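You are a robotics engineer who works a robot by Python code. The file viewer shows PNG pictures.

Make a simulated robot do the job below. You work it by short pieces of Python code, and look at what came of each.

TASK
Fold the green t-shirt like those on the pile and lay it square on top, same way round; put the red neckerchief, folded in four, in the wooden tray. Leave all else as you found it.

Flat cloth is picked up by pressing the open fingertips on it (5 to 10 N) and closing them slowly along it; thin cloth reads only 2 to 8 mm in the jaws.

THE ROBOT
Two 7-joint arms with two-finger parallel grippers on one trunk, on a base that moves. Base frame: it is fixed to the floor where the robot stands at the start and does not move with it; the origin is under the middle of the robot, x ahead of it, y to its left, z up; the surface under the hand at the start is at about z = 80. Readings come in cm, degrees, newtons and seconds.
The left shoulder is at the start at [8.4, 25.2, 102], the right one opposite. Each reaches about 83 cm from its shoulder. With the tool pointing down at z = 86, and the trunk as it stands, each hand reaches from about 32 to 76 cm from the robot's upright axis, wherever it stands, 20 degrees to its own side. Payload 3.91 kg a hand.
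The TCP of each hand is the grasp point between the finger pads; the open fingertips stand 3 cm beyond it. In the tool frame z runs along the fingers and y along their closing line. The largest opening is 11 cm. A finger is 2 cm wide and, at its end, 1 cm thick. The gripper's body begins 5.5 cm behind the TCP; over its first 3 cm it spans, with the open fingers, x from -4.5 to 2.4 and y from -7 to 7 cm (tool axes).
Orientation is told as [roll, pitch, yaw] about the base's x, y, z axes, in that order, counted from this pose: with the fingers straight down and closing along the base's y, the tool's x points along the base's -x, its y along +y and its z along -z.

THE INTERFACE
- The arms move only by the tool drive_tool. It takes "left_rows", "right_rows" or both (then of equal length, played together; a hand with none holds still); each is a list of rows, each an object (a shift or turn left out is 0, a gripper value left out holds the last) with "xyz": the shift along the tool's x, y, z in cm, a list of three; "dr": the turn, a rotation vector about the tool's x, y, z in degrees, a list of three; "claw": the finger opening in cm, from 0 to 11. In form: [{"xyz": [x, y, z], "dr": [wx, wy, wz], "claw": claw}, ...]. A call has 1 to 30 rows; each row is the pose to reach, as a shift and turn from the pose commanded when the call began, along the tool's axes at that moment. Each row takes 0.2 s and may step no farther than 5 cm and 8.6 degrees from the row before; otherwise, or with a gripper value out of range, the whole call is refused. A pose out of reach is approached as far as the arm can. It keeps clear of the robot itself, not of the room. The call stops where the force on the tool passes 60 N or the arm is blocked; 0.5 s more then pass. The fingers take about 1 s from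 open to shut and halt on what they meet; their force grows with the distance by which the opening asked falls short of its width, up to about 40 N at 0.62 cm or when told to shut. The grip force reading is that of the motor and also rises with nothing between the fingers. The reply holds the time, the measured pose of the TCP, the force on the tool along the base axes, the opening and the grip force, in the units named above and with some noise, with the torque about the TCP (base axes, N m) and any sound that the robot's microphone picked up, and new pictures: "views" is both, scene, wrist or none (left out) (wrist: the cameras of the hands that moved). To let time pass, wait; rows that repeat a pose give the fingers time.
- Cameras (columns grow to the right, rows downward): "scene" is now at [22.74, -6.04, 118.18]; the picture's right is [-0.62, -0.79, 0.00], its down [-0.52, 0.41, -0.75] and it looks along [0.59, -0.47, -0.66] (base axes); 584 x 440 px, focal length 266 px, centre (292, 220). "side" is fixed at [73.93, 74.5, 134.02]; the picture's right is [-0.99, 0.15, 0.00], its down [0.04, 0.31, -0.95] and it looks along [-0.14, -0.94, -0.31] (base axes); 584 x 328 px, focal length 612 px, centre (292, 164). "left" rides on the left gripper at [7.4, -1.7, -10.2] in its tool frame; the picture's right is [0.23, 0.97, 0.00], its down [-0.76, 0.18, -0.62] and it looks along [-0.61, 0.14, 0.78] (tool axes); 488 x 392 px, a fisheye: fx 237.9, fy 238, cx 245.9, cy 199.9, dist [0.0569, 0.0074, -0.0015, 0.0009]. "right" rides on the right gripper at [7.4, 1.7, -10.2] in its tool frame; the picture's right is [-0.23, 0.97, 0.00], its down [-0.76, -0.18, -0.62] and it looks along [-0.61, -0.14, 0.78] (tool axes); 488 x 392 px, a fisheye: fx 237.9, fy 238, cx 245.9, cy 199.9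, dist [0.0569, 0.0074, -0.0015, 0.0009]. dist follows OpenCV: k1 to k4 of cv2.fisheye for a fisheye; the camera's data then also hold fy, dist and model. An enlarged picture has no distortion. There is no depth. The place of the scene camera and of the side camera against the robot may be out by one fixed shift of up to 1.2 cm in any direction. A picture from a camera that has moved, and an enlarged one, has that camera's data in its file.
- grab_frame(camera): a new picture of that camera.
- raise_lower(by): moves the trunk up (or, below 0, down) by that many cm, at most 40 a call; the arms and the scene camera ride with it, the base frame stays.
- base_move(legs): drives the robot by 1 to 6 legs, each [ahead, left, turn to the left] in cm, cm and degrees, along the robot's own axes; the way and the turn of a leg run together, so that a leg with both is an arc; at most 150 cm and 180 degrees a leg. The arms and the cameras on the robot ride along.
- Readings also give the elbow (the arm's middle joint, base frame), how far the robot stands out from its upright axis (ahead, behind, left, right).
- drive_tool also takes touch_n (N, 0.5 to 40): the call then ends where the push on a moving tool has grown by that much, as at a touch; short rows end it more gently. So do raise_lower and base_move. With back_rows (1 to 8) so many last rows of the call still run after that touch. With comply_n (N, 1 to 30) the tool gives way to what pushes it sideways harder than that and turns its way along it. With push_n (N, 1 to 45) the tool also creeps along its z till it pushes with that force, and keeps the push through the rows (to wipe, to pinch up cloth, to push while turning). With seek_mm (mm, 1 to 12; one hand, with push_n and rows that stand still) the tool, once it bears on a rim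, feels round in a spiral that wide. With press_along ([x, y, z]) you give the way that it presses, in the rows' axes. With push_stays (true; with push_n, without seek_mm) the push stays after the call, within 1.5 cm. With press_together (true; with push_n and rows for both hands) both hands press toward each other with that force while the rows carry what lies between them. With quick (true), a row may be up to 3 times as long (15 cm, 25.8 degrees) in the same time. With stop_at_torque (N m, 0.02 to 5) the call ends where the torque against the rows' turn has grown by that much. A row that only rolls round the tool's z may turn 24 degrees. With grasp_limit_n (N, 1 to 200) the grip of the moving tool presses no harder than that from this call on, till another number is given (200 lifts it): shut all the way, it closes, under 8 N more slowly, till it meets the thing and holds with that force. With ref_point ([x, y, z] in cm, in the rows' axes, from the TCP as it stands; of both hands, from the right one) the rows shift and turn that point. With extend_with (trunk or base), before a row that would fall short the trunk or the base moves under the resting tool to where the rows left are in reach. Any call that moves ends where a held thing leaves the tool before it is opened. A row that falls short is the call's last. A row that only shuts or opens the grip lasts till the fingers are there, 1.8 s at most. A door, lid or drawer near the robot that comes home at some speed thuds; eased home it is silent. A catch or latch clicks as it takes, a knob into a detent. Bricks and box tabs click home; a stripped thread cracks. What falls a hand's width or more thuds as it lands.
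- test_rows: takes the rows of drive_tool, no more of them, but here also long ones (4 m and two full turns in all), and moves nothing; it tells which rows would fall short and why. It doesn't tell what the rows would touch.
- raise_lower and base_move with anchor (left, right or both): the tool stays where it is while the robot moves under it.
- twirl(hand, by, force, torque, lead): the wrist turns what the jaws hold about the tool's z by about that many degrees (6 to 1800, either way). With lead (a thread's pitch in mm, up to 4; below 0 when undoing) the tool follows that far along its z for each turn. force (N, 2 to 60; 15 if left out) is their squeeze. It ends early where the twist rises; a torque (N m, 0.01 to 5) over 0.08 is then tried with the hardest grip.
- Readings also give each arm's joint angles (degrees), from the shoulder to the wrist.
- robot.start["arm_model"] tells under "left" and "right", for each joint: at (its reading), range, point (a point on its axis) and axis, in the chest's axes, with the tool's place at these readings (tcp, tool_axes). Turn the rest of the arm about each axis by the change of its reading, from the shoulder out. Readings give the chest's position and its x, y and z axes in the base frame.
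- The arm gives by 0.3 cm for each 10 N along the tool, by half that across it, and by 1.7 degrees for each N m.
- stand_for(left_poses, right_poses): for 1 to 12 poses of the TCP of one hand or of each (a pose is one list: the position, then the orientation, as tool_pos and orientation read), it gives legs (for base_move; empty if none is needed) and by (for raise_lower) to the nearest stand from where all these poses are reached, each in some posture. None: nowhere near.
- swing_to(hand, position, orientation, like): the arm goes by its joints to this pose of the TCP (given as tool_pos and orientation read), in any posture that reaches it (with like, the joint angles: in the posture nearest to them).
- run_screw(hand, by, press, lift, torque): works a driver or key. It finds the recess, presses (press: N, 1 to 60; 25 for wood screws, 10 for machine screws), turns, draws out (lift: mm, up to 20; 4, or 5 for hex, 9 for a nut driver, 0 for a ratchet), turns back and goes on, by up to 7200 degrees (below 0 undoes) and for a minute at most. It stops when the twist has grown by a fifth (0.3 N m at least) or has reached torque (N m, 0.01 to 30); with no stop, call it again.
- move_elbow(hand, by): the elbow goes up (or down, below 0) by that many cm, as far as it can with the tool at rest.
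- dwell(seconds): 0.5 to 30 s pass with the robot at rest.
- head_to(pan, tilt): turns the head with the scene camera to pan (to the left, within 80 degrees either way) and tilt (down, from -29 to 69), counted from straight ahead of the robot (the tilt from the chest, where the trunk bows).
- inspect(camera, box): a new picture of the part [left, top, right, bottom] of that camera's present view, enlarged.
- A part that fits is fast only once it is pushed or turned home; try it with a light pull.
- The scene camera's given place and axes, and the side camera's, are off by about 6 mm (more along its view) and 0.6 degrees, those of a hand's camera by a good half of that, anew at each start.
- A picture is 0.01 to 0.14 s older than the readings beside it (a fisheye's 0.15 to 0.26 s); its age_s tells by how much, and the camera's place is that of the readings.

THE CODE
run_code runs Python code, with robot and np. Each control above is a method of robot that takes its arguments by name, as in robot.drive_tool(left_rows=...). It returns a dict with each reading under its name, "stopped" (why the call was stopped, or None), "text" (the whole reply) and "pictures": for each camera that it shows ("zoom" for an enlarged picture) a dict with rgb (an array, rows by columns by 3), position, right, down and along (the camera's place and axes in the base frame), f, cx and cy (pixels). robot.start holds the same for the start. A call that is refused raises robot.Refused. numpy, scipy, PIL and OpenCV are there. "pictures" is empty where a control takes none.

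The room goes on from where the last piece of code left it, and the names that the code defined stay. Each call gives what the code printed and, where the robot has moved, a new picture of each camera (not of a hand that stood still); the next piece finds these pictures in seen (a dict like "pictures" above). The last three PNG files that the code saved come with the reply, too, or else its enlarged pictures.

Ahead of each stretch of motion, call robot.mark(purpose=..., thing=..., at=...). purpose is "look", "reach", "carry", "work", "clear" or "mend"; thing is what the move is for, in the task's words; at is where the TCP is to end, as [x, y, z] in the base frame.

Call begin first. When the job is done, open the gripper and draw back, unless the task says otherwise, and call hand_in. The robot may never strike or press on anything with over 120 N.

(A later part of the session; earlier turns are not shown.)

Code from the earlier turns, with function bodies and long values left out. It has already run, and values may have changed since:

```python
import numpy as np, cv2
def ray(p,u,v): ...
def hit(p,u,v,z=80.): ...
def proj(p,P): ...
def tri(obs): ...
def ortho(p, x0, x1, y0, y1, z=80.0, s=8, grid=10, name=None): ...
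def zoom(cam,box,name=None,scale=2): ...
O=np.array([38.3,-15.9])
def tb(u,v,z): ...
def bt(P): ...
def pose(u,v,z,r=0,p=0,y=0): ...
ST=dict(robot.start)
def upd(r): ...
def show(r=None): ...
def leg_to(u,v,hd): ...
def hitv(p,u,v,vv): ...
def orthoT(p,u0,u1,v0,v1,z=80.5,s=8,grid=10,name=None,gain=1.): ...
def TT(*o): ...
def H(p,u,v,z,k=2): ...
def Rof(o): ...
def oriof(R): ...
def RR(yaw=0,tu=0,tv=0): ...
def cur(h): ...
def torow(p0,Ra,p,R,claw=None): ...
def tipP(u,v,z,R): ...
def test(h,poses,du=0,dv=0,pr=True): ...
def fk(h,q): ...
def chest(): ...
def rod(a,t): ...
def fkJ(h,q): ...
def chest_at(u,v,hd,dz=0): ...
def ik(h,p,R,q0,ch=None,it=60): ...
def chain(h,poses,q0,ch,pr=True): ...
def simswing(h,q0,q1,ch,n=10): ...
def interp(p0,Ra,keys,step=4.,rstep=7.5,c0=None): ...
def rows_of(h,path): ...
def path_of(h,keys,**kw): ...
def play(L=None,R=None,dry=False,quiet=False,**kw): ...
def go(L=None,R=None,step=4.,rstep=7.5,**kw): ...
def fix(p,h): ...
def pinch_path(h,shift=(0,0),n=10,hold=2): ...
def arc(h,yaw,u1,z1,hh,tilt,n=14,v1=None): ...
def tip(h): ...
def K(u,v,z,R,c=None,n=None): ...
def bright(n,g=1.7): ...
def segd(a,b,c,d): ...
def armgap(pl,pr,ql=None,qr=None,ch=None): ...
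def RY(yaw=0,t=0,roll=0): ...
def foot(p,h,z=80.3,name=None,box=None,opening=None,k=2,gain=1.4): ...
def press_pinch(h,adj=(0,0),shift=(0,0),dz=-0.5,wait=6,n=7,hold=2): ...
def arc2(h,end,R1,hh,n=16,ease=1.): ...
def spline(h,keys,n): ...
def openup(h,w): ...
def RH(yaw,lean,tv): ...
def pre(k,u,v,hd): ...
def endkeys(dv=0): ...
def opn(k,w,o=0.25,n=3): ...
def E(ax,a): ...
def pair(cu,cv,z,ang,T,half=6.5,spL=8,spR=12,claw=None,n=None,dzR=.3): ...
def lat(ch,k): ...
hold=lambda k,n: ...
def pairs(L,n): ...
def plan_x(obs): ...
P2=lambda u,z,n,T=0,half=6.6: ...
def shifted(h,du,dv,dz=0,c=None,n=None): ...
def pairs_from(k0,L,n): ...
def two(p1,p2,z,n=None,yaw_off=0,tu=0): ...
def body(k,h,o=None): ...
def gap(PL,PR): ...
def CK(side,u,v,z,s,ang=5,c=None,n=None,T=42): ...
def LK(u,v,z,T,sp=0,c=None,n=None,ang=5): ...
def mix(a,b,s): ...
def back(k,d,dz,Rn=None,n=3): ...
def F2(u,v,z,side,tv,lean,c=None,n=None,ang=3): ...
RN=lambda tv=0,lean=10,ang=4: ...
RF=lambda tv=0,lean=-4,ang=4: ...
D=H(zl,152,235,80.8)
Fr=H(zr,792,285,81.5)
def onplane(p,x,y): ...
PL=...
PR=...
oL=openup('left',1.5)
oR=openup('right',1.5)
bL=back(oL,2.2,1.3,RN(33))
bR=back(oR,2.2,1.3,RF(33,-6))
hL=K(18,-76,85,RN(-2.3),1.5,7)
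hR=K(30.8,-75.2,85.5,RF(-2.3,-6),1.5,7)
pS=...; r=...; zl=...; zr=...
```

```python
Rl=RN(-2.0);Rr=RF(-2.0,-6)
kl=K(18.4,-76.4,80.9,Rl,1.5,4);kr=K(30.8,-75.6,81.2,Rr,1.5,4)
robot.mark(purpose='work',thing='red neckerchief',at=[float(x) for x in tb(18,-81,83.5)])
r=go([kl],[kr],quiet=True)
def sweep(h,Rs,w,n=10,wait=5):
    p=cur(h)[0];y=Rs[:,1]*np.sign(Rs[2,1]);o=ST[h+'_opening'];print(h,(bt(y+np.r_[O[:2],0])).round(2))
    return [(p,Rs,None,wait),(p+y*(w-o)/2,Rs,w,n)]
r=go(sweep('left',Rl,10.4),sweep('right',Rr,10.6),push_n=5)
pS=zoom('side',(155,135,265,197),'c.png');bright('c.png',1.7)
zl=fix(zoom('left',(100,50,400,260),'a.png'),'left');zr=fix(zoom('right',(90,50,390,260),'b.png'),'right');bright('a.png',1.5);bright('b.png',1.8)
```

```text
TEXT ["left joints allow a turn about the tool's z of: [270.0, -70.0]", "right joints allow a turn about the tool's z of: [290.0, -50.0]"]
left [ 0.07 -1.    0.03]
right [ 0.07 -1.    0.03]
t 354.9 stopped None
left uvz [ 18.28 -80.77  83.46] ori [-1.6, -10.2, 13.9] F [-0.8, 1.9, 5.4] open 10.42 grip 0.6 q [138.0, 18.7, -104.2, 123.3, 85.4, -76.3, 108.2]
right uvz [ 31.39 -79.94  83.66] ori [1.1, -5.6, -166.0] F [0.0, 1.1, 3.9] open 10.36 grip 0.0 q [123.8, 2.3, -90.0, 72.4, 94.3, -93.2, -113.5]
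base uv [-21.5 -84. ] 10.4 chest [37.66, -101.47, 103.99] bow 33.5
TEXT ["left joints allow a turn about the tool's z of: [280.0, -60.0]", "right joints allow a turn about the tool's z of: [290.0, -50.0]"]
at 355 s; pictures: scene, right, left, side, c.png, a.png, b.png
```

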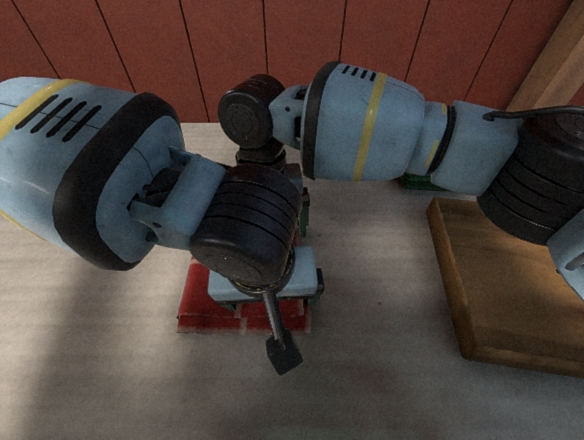

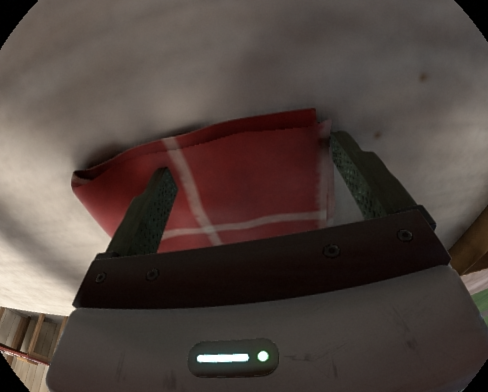

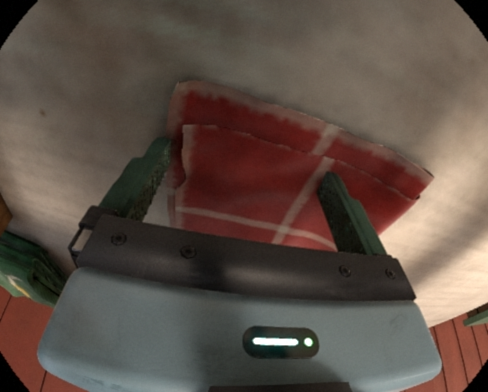

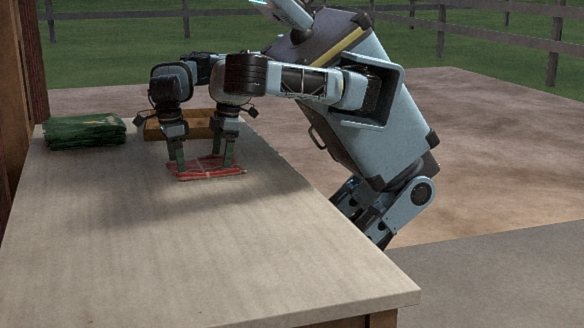

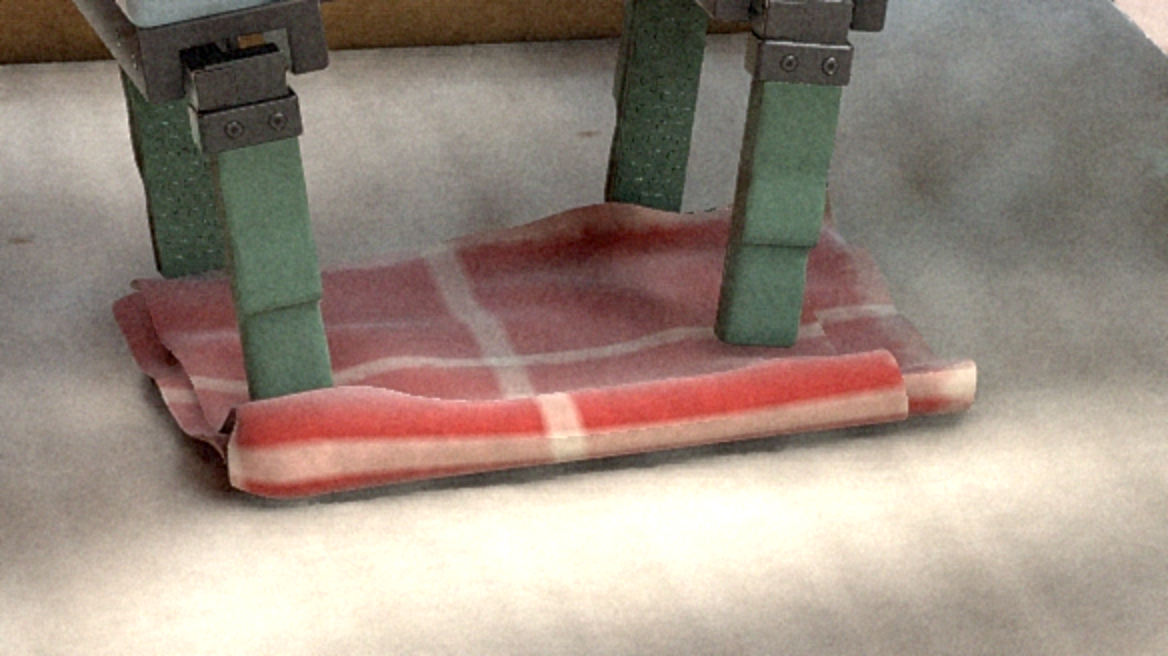

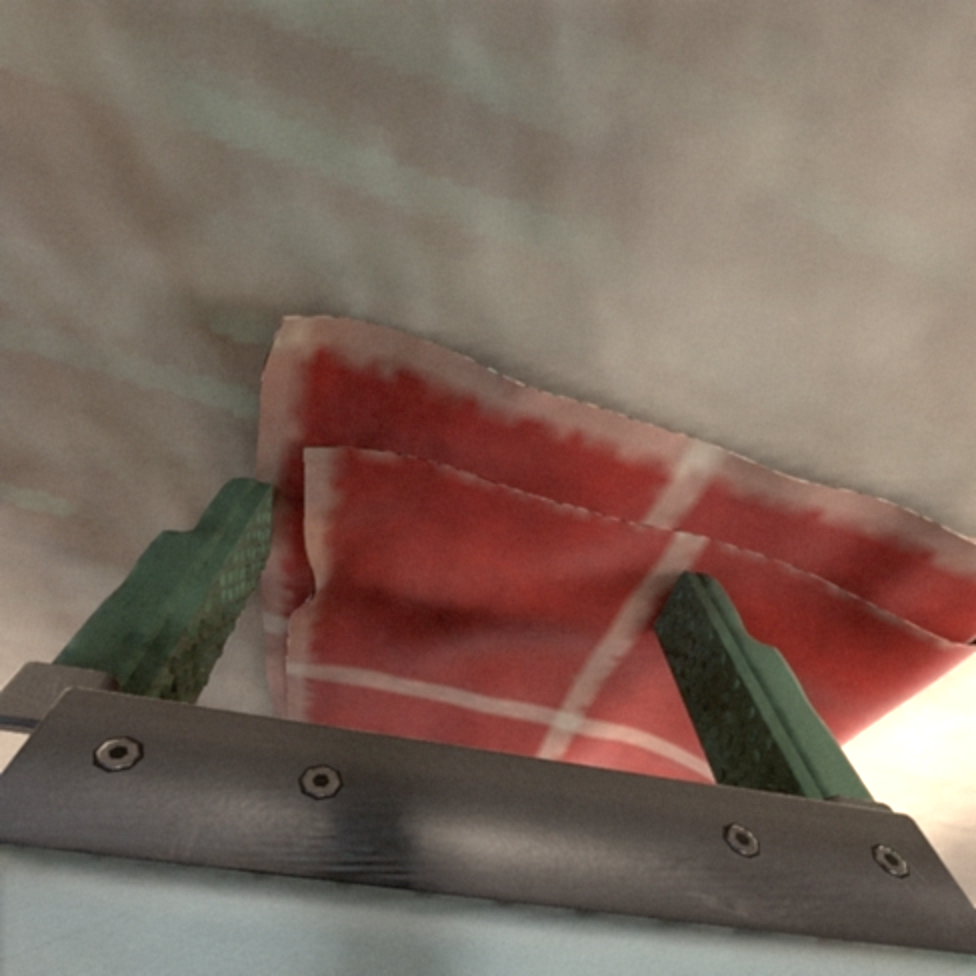

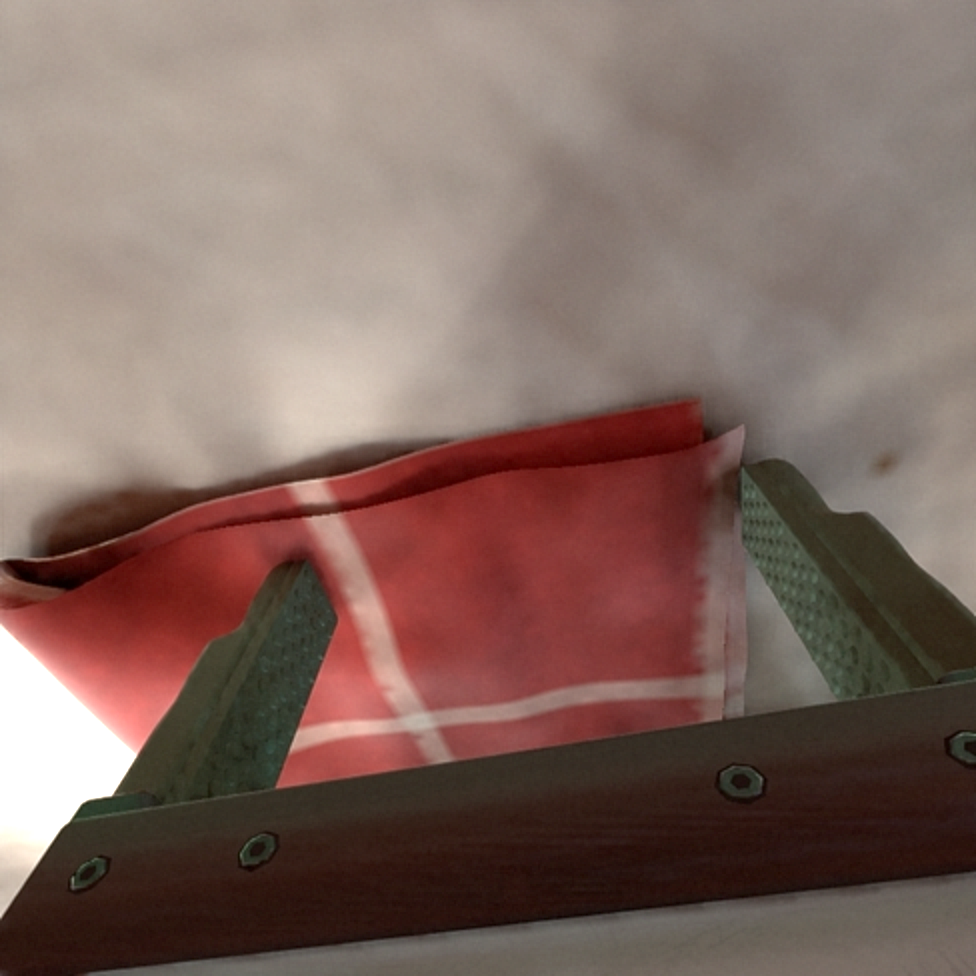

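```python
gL=K(18,-68.3,84.5,RN(0),3.0);gR=K(30.7,-67.4,85,RF(0,-5),3.0)
PL=spline('left',[K(18.6,-79.5,84.3,RN(-2),9),gL],9);PR=spline('right',[K(31,-78.7,84.8,RF(-2,-6),9),gR],9)
print(gap(PL,PR));r=play(PL,PR,dry=True)
r=go([PL[3],gL,K(18,-68.3,80.4,RN(0),3.0)],[PR[3],gR,K(30.7,-67.4,80.7,RF(0,-5),3.0)],dry=True)
armgap(gL,gR);armgap(gL,gR,ch=chest_at(-20,-78,10.4))
```

```text
[2.7, 2.7, 2.8, 2.8, 2.8, 2.8, 2.8, 2.8, 2.9]
9 rows: right hand would fall short: row 8, 9 (row 8: the arm would meet the robot's body; short by 2.1 cm and 0.0 degrees; no clear posture reaches the last pose from here; it does with the base 0.0 cm ahead and 10.0 to the left; it does with the tool turned by [15.0, 3.0, -1.0] degrees about the base axes; with extend_with the robot looks for a place from which the rows are in reach)
7 rows: right hand would fall short: row 4, 5, 6, 7 (row 4: the arm would meet the robot's body; short by 1.4 cm and 0.0 degrees; no clear posture reaches the last pose from here; it does with the base 7.1 cm ahead and 7.1 to the left; it does with the tool turned by [15.0, 3.0, -1.0] degrees about the base axes; with extend_with the robot looks for a place from which the rows are in reach)
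err 0.0 1.9 [137.  44. -96. 136.  88. -86.  96.] [ 129.  -21.  -90.   40.   99.  -94. -120.] fore-fore 16.4 foreL-handR 19.2 handL-foreR 16.3 hand-hand 13.5
err 0.0 0.0 [137.  31. -96. 134.  89. -86. 106.] [ 134.   -8.  -96.   65.  106.  -89. -112.] fore-fore 16.5 foreL-handR 18.1 handL-foreR 16.4 hand-hand 13.5
at 355 s; pictures: scene, side
```

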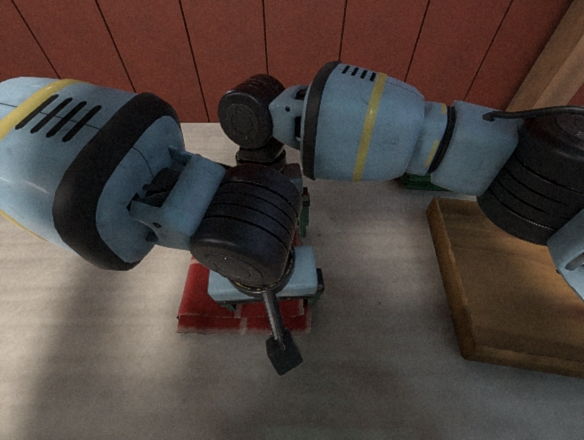

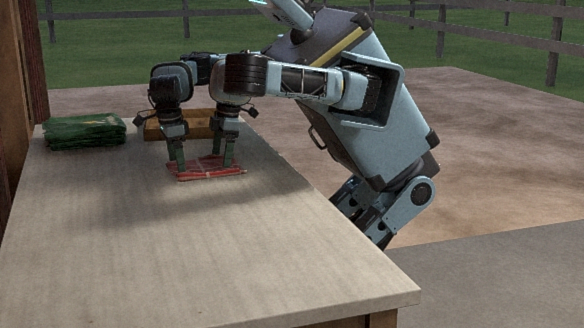

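```python
B2=(-21.5,-77,10.4)
pL=pre(gL,*B2);pR=pre(gR,*B2)
PL=spline('left',[K(18.6,-80,83.3,RN(-2),9),pL],7);PR=spline('right',[K(31,-79.2,83.8,RF(-2,-6),9),pR],7)
r=play(PL,PR,dry=True)
if 'every row' in r['text']:
    robot.mark(purpose='reach',thing='red neckerchief',at=[float(x) for x in gL[0]])
    r=play(PL,PR,quiet=True)
    r=upd(robot.base_move(legs=[leg_to(*B2)]));show(r)
    zl=fix(zoom('left',(130,60,350,250)),'left');zr=fix(zoom('right',(150,60,370,250)),'right')
    foot(zl,'left',81,'a.png',gain=1.5);foot(zr,'right',81.3,'b.png',gain=1.7)
    pS=zoom('side',(155,135,265,197),'c.png');bright('c.png',1.7)
```

```text
7 rows: every row is in reach
TEXT ["left joints allow a turn about the tool's z of: [270.0, -70.0]", "right joints allow a turn about the tool's z of: [290.0, -50.0]"]
t 358.3 stopped None
left uvz [ 17.57 -68.42  87.2 ] ori [-0.5, -9.9, 13.7] F [-0.3, 0.6, 0.0] open 2.97 grip 0.0 q [142.8, 28.9, -102.3, 130.2, 90.7, -79.1, 103.7]
right uvz [ 31.14 -67.45  87.62] ori [1.0, -5.3, -166.5] F [0.0, 0.2, -0.1] open 3.05 grip 0.1 q [126.8, -7.7, -87.2, 61.3, 95.6, -96.5, -113.8]
base uv [-22.  -77.7] 10.2 chest [36.58, -94.62, 104.06] bow 33.5
at 358 s; pictures: scene, right, left, side, a.png, b.png, c.png
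```

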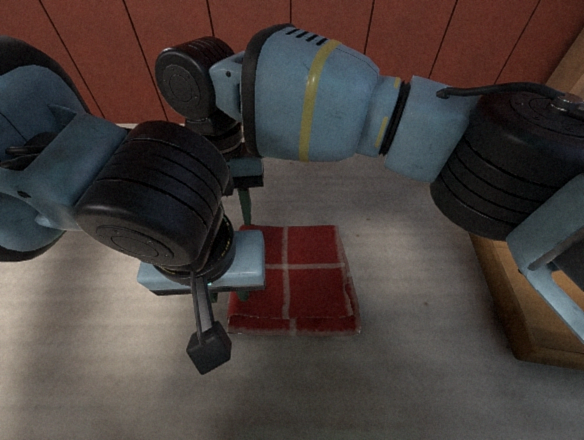

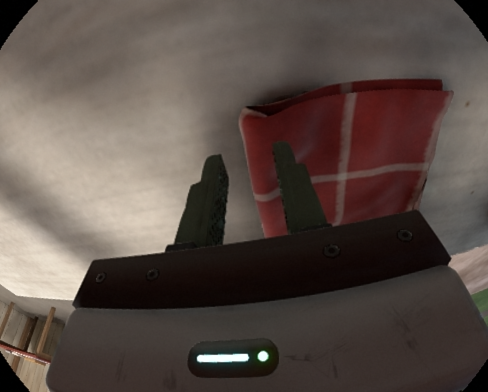

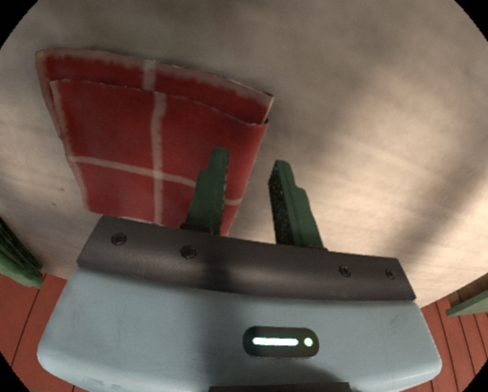

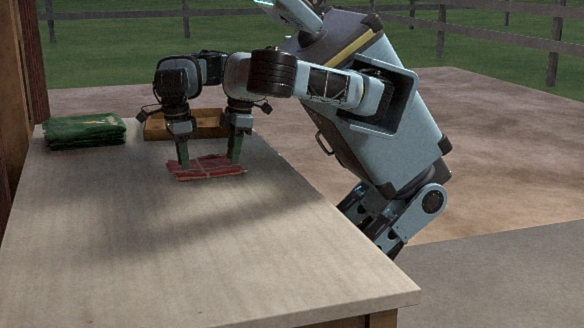

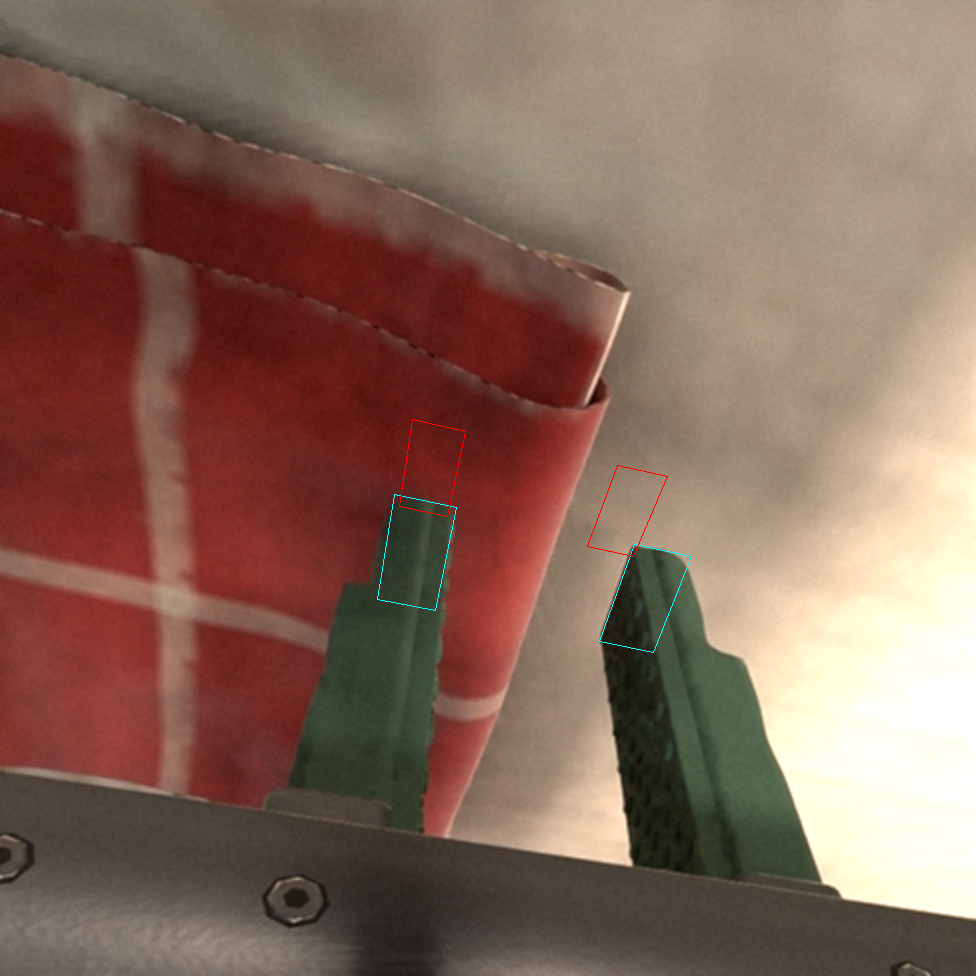

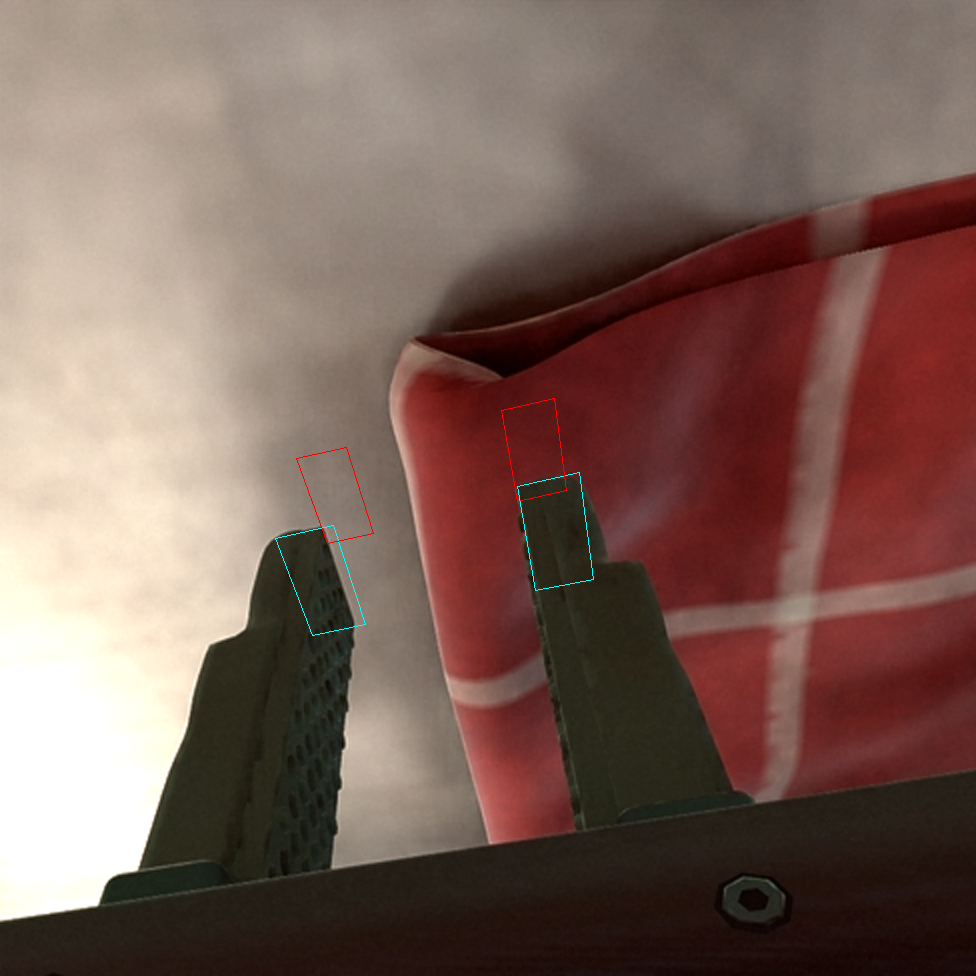

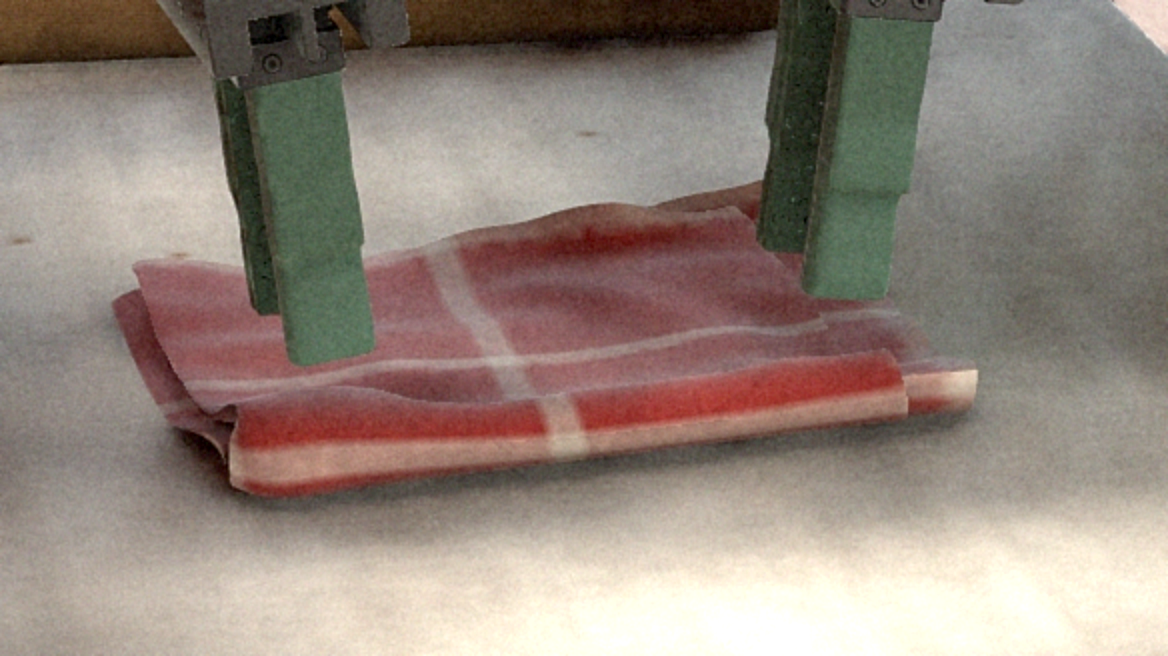

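```python
kl=K(18.5,-68.25,80.9,RN(-1),None,4);kr=K(30.7,-67.5,81.2,RF(-1,-7),None,4);print(gap([kl],[kr]))
robot.mark(purpose='reach',thing='red neckerchief',at=[float(x) for x in tb(18,-69.6,83.3)])
r=go([kl],[kr],quiet=True)
r=play(press_pinch('left',shift=(.09,-1.3),wait=5,n=9),press_pinch('right',shift=(.09,-1.3),wait=5,n=9),push_n=7)
zl=fix(zoom('left',(175,85,325,235),'a.png'),'left');zr=fix(zoom('right',(170,85,320,235),'b.png'),'right');bright('a.png',1.7);bright('b.png',2)
pS=zoom('side',(155,135,265,197),'c.png');bright('c.png',1.7)
```

```text
[2.8]
TEXT ["left joints allow a turn about the tool's z of: [270.0, -70.0]", "right joints allow a turn about the tool's z of: [290.0, -50.0]"]
t 363.2 stopped None
left uvz [ 18.08 -69.49  83.27] ori [-1.2, -10.0, 13.7] F [0.3, 2.1, 6.7] open 0.78 grip 32.4 q [137.5, 26.7, -105.1, 128.6, 83.7, -76.9, 105.5]
right uvz [ 31.05 -68.66  83.53] ori [0.9, -6.9, -166.5] F [-0.5, 1.8, 8.1] open 0.25 grip 24.5 q [122.2, -5.7, -88.1, 63.1, 93.3, -94.7, -114.3]
base uv [-21.9 -77.7] 10.2 chest [36.5, -94.64, 104.09] bow 33.5
TEXT ["left joints allow a turn about the tool's z of: [270.0, -70.0]", "right joints allow a turn about the tool's z of: [290.0, -50.0]"]
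at 363 s; pictures: scene, right, left, side, a.png, b.png, c.png
```

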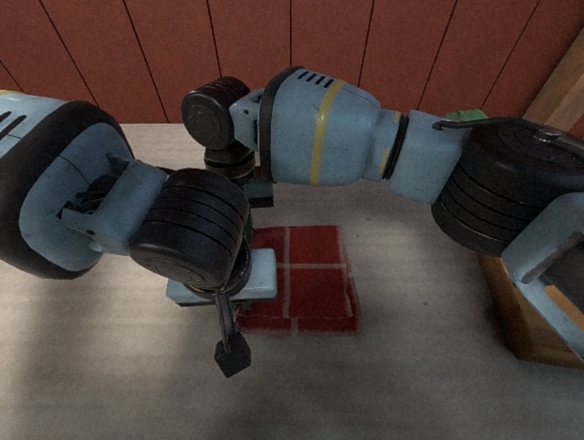

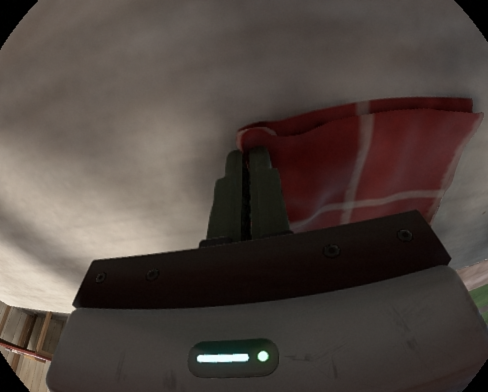

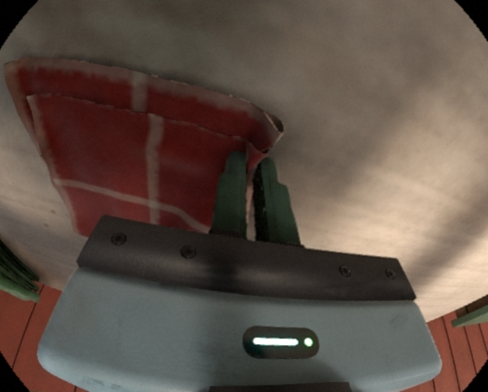

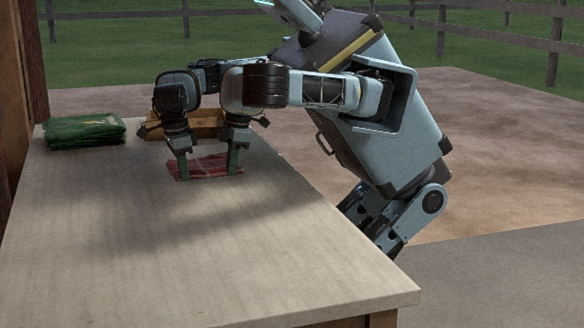

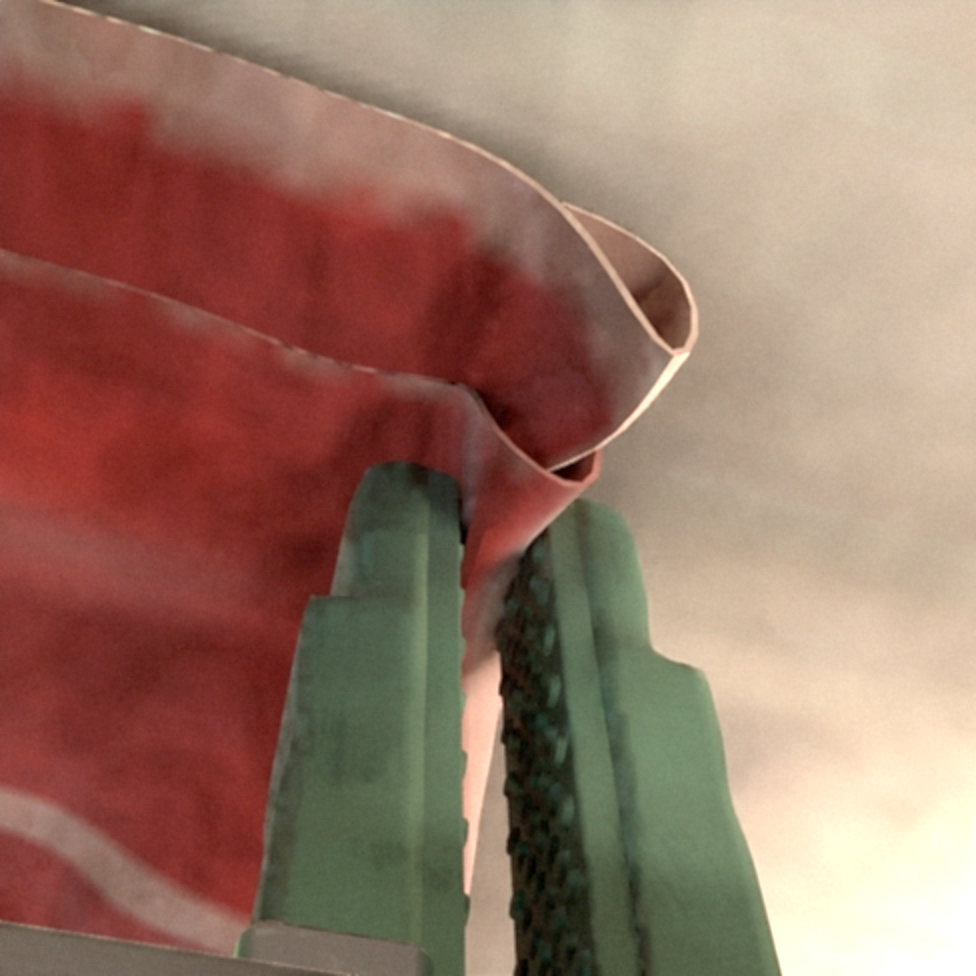

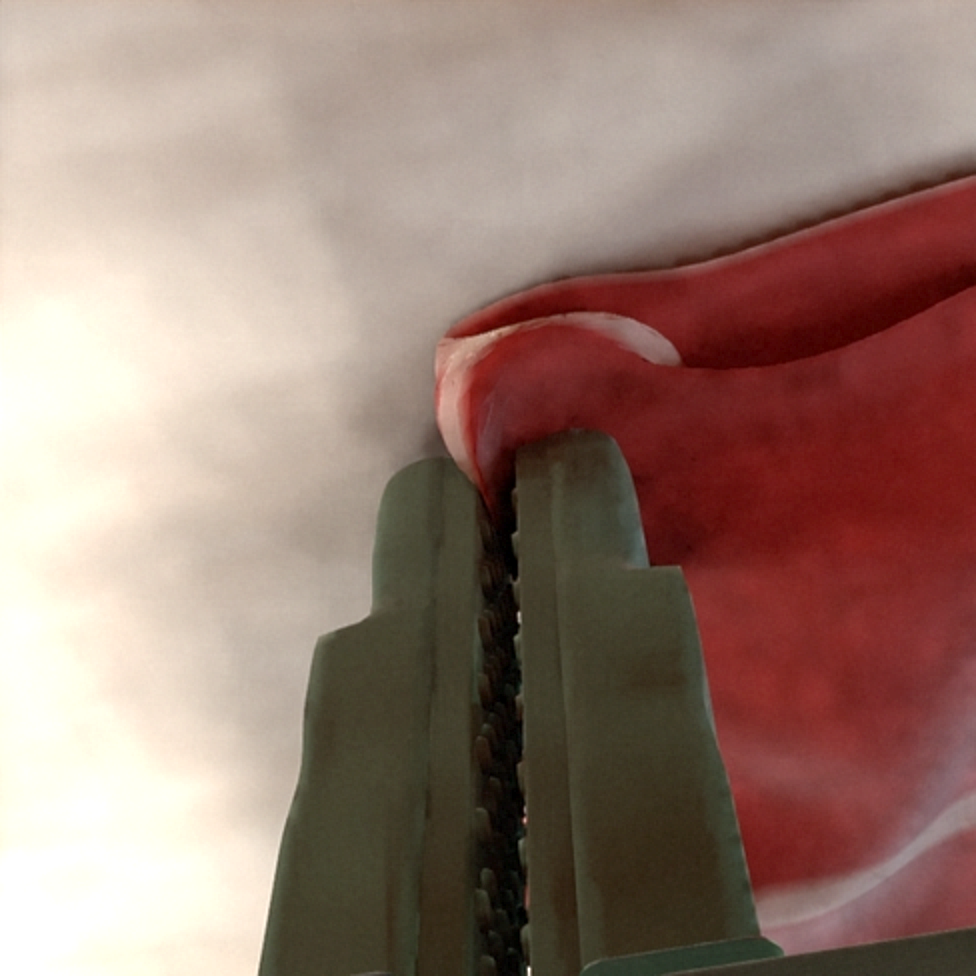

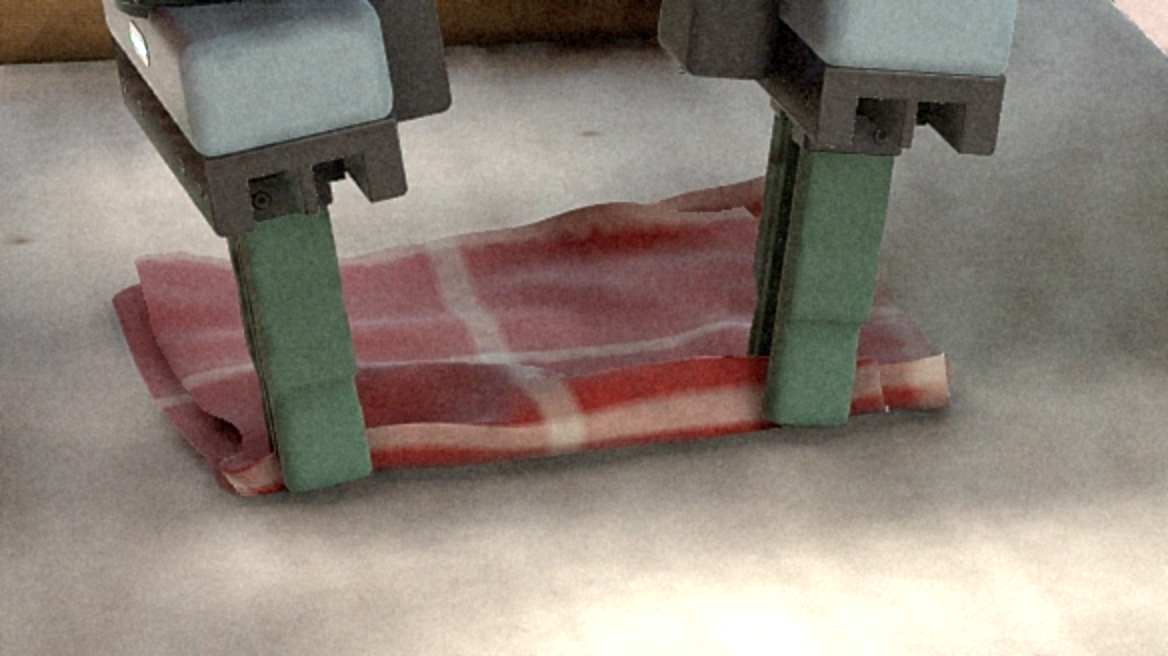

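```python
l0=tip('left');r0=tip('right');print(l0,r0)
robot.mark(purpose='carry',thing='red neckerchief',at=[float(x) for x in tb(18.3,-71.5,89)])
r=go([K(l0[0]+.1,l0[1]-1.6,86,RN(0),None,6)],[K(r0[0]+.05,r0[1]-1.6,86.3,RF(0,-7),None,6)])
zl=fix(zoom('left',(125,55,325,235),'a.png'),'left');zr=fix(zoom('right',(170,55,370,235),'b.png'),'right');bright('a.png',1.7);bright('b.png',2)
pS=zoom('side',(150,125,270,193),'c.png');bright('c.png',1.7)
```

```text
[ 18.60413772 -69.51612636  80.31622469] [ 30.69835975 -68.73496489  80.5520954 ]
t 365.2 stopped None
left uvz [ 18.2  -71.26  88.68] ori [0.1, -10.2, 14.0] F [0.0, 0.4, -0.5] open 0.67 grip 28.2 q [142.3, 23.7, -98.8, 125.5, 92.9, -82.0, 104.7]
right uvz [ 31.14 -70.4   88.9 ] ori [0.0, -6.9, -166.4] F [-0.3, -0.1, -0.5] open 0.25 grip 24.0 q [126.0, -2.3, -83.7, 66.8, 95.6, -99.2, -113.3]
base uv [-21.9 -77.7] 10.2 chest [36.57, -94.63, 104.07] bow 33.5
TEXT ["left joints allow a turn about the tool's z of: [270.0, -70.0]", "right joints allow a turn about the tool's z of: [290.0, -50.0]"]
at 365 s; pictures: scene, right, left, side, a.png, b.png, c.png
```

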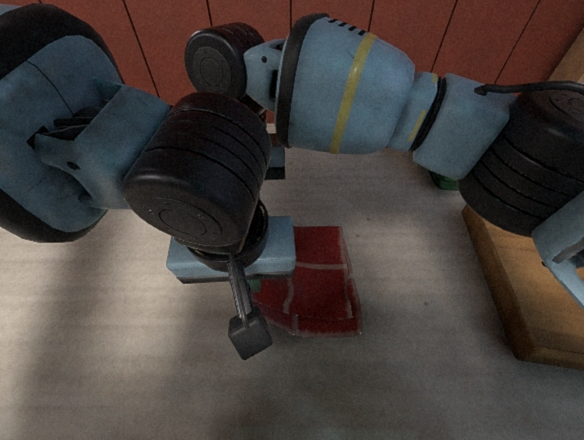

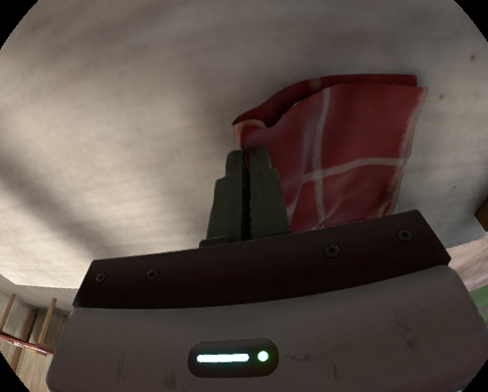

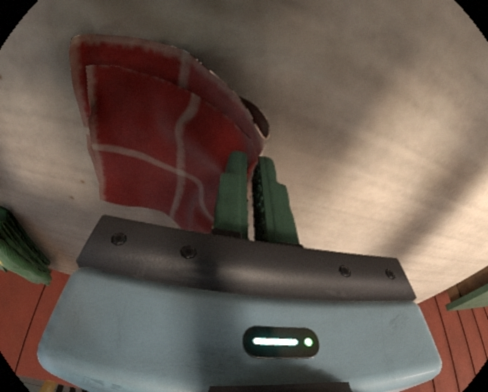

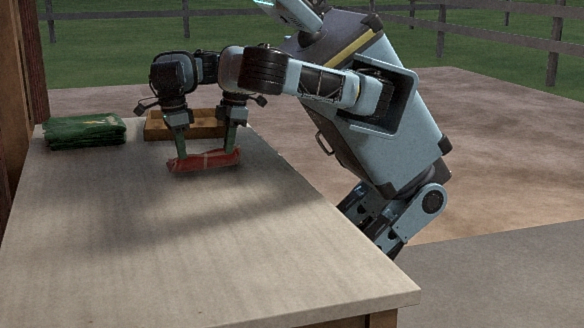

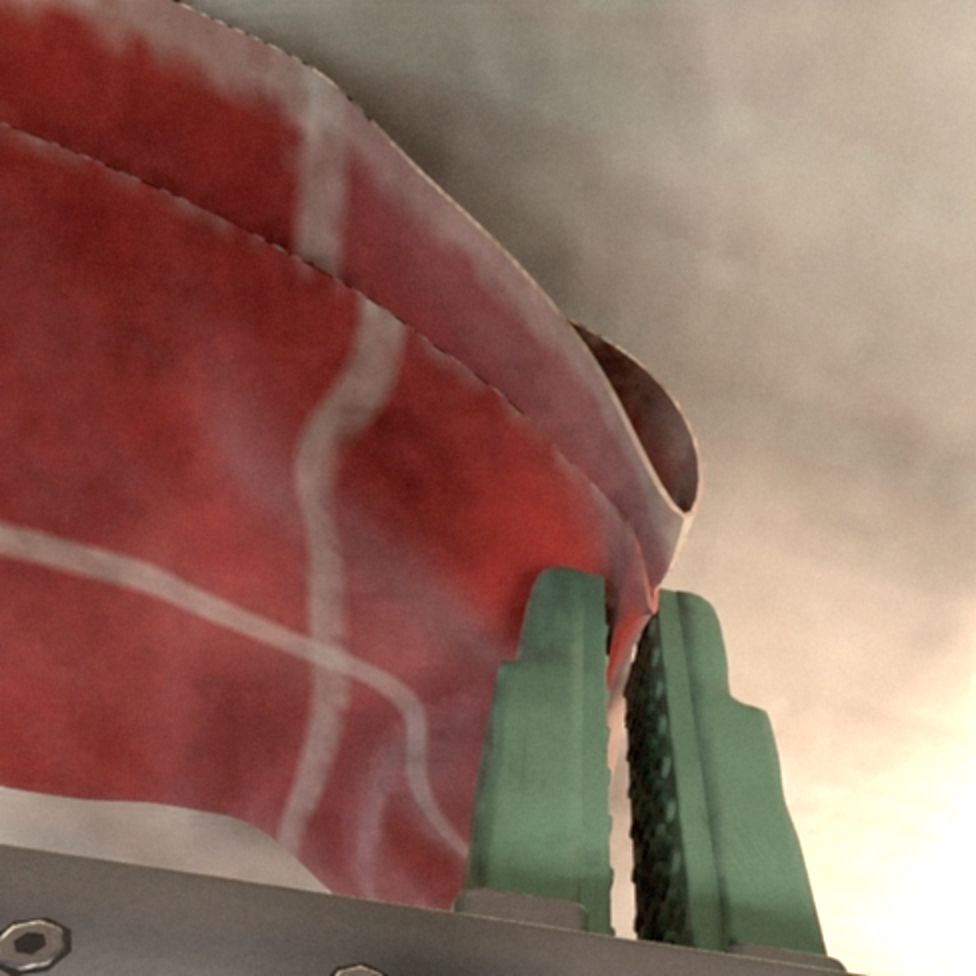

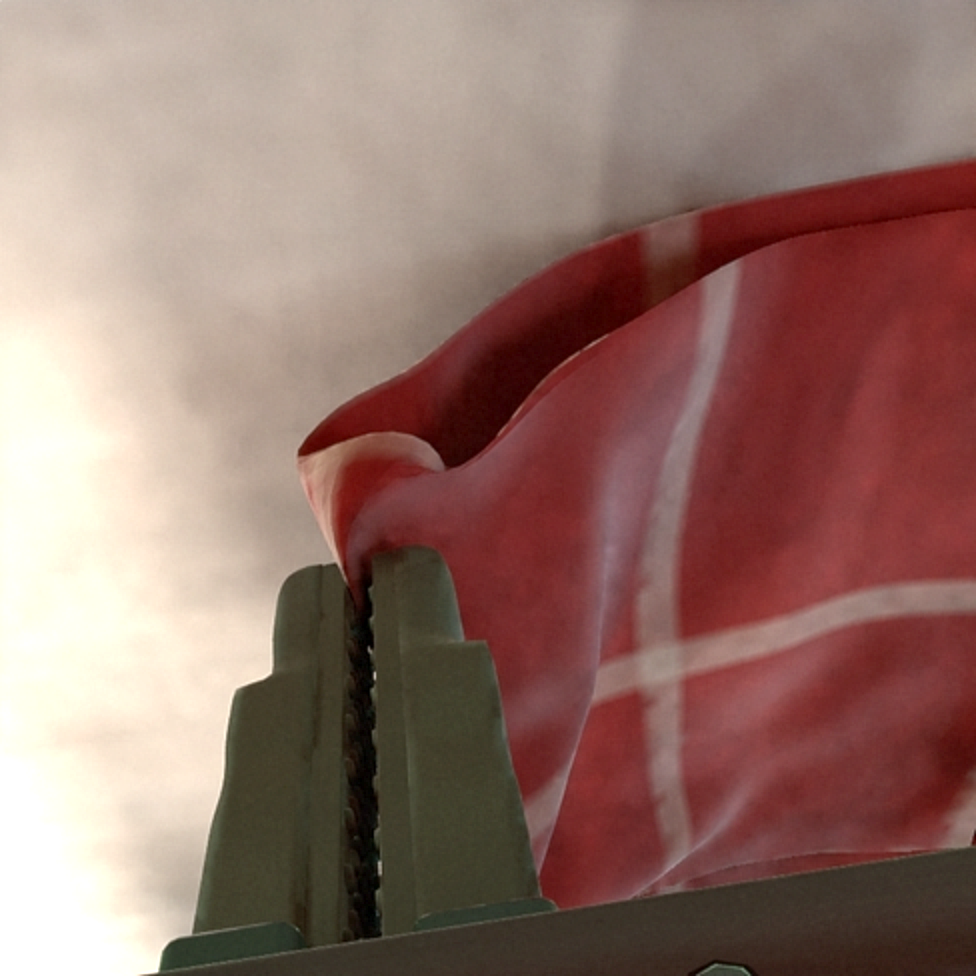

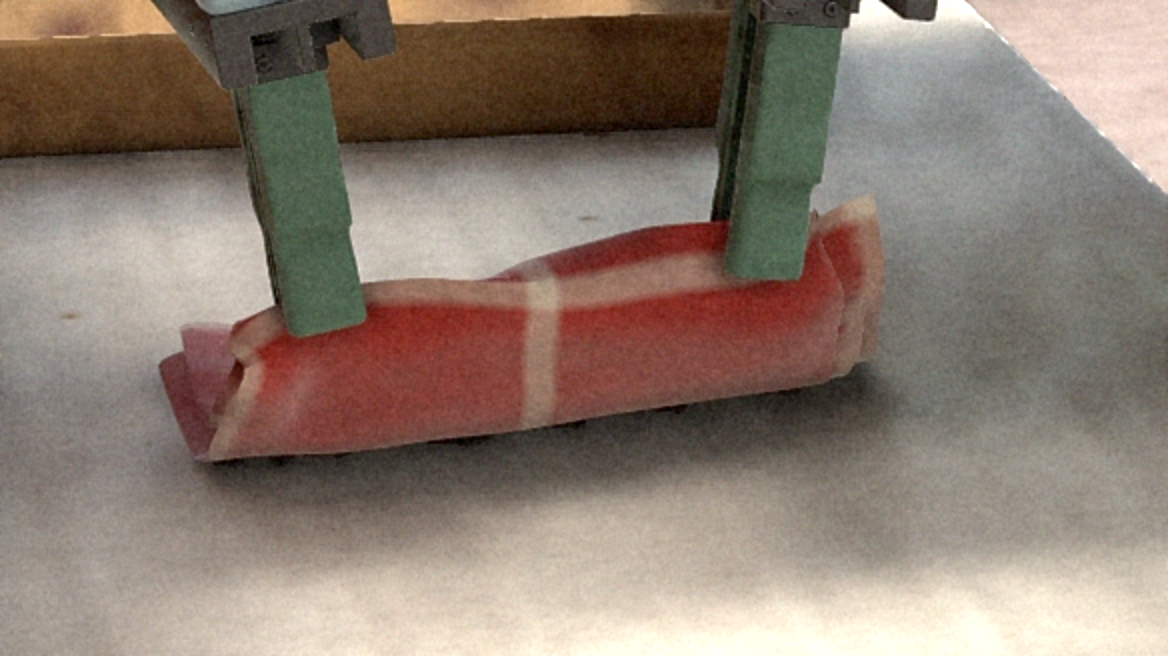

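```python
def PP(cu,cv,z,ang,T,c=None,n=None): return pair(cu,cv,z,ang,T,6.02,10,8,c,n)
def PPs(L,n):
    ks=[PP(*a) for a in L];return spline('left',[k[0] for k in ks],n),spline('right',[k[1] for k in ks],n)
L=[(24.9,-74,93,94,0),(25.2,-77.5,99,92,0),(26,-79,102.3,75,0),(27,-79.5,103.5,50,0),(27.7,-79.5,104,25,0),(28,-79.5,104,0,0)]
# even timing of both hands: interpolate the pair's parameters
from scipy.interpolate import PchipInterpolator as PC
l0=tip('left');r0=tip('right');c0=(l0+r0)/2
def PPpath(L,ts,n,start):
    S=PC([0]+ts,np.array([start]+L));ks=[PP(*S(t)) for t in np.linspace(0,ts[-1],n+1)[1:]];return [k[0] for k in ks],[k[1] for k in ks]
PL,PR=PPpath(L,[4,8,12,16,20,25],25,(c0[0],c0[1],l0[2],94,0))
print(gap(PL,PR));r=play(PL,PR,dry=True)
if 'every row' in r['text']:
    robot.mark(purpose='carry',thing='red neckerchief',at=[float(x) for x in PL[-1][0]])
    r=play(PL,PR)
    pS=zoom('side',(130,70,290,190),'c.png');bright('c.png',1.7)
    zS=zoom('scene',(200,60,440,240),'a.png');bright('a.png',1.7)
```

```text
[2.8, 2.8, 2.8, 2.8, 2.8, 2.8, 2.8, 2.8, 2.8, 2.8, 2.8, 2.8, 2.8, 2.8, 2.8, 2.8, 2.8, 2.8, 2.8, 2.8, 2.8, 2.8, 2.8, 2.8, 2.8]
25 rows: every row is in reach
t 370.6 stopped None
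left uvz [ 28.05 -72.96 106.89] ori [-0.1, -9.7, -80.7] F [-0.4, 0.2, -0.2] open 0.67 grip 28.4 q [141.0, 18.9, -73.4, 86.9, 109.1, -103.0, -16.5]
right uvz [ 28.13 -85.93 107.25] ori [0.2, -7.9, 99.8] F [0.1, 0.3, -0.6] open 0.17 grip 40.0 q [156.1, 27.2, -93.9, 90.7, 122.1, -93.1, -24.0]
base uv [-21.9 -77.7] 10.2 chest [36.56, -94.64, 104.11] bow 33.5
TEXT ["left joints allow a turn about the tool's z of: [150.0, -200.0]", "right joints allow a turn about the tool's z of: [200.0, -150.0]"]
at 371 s; pictures: scene, right, left, side, c.png, a.png
```

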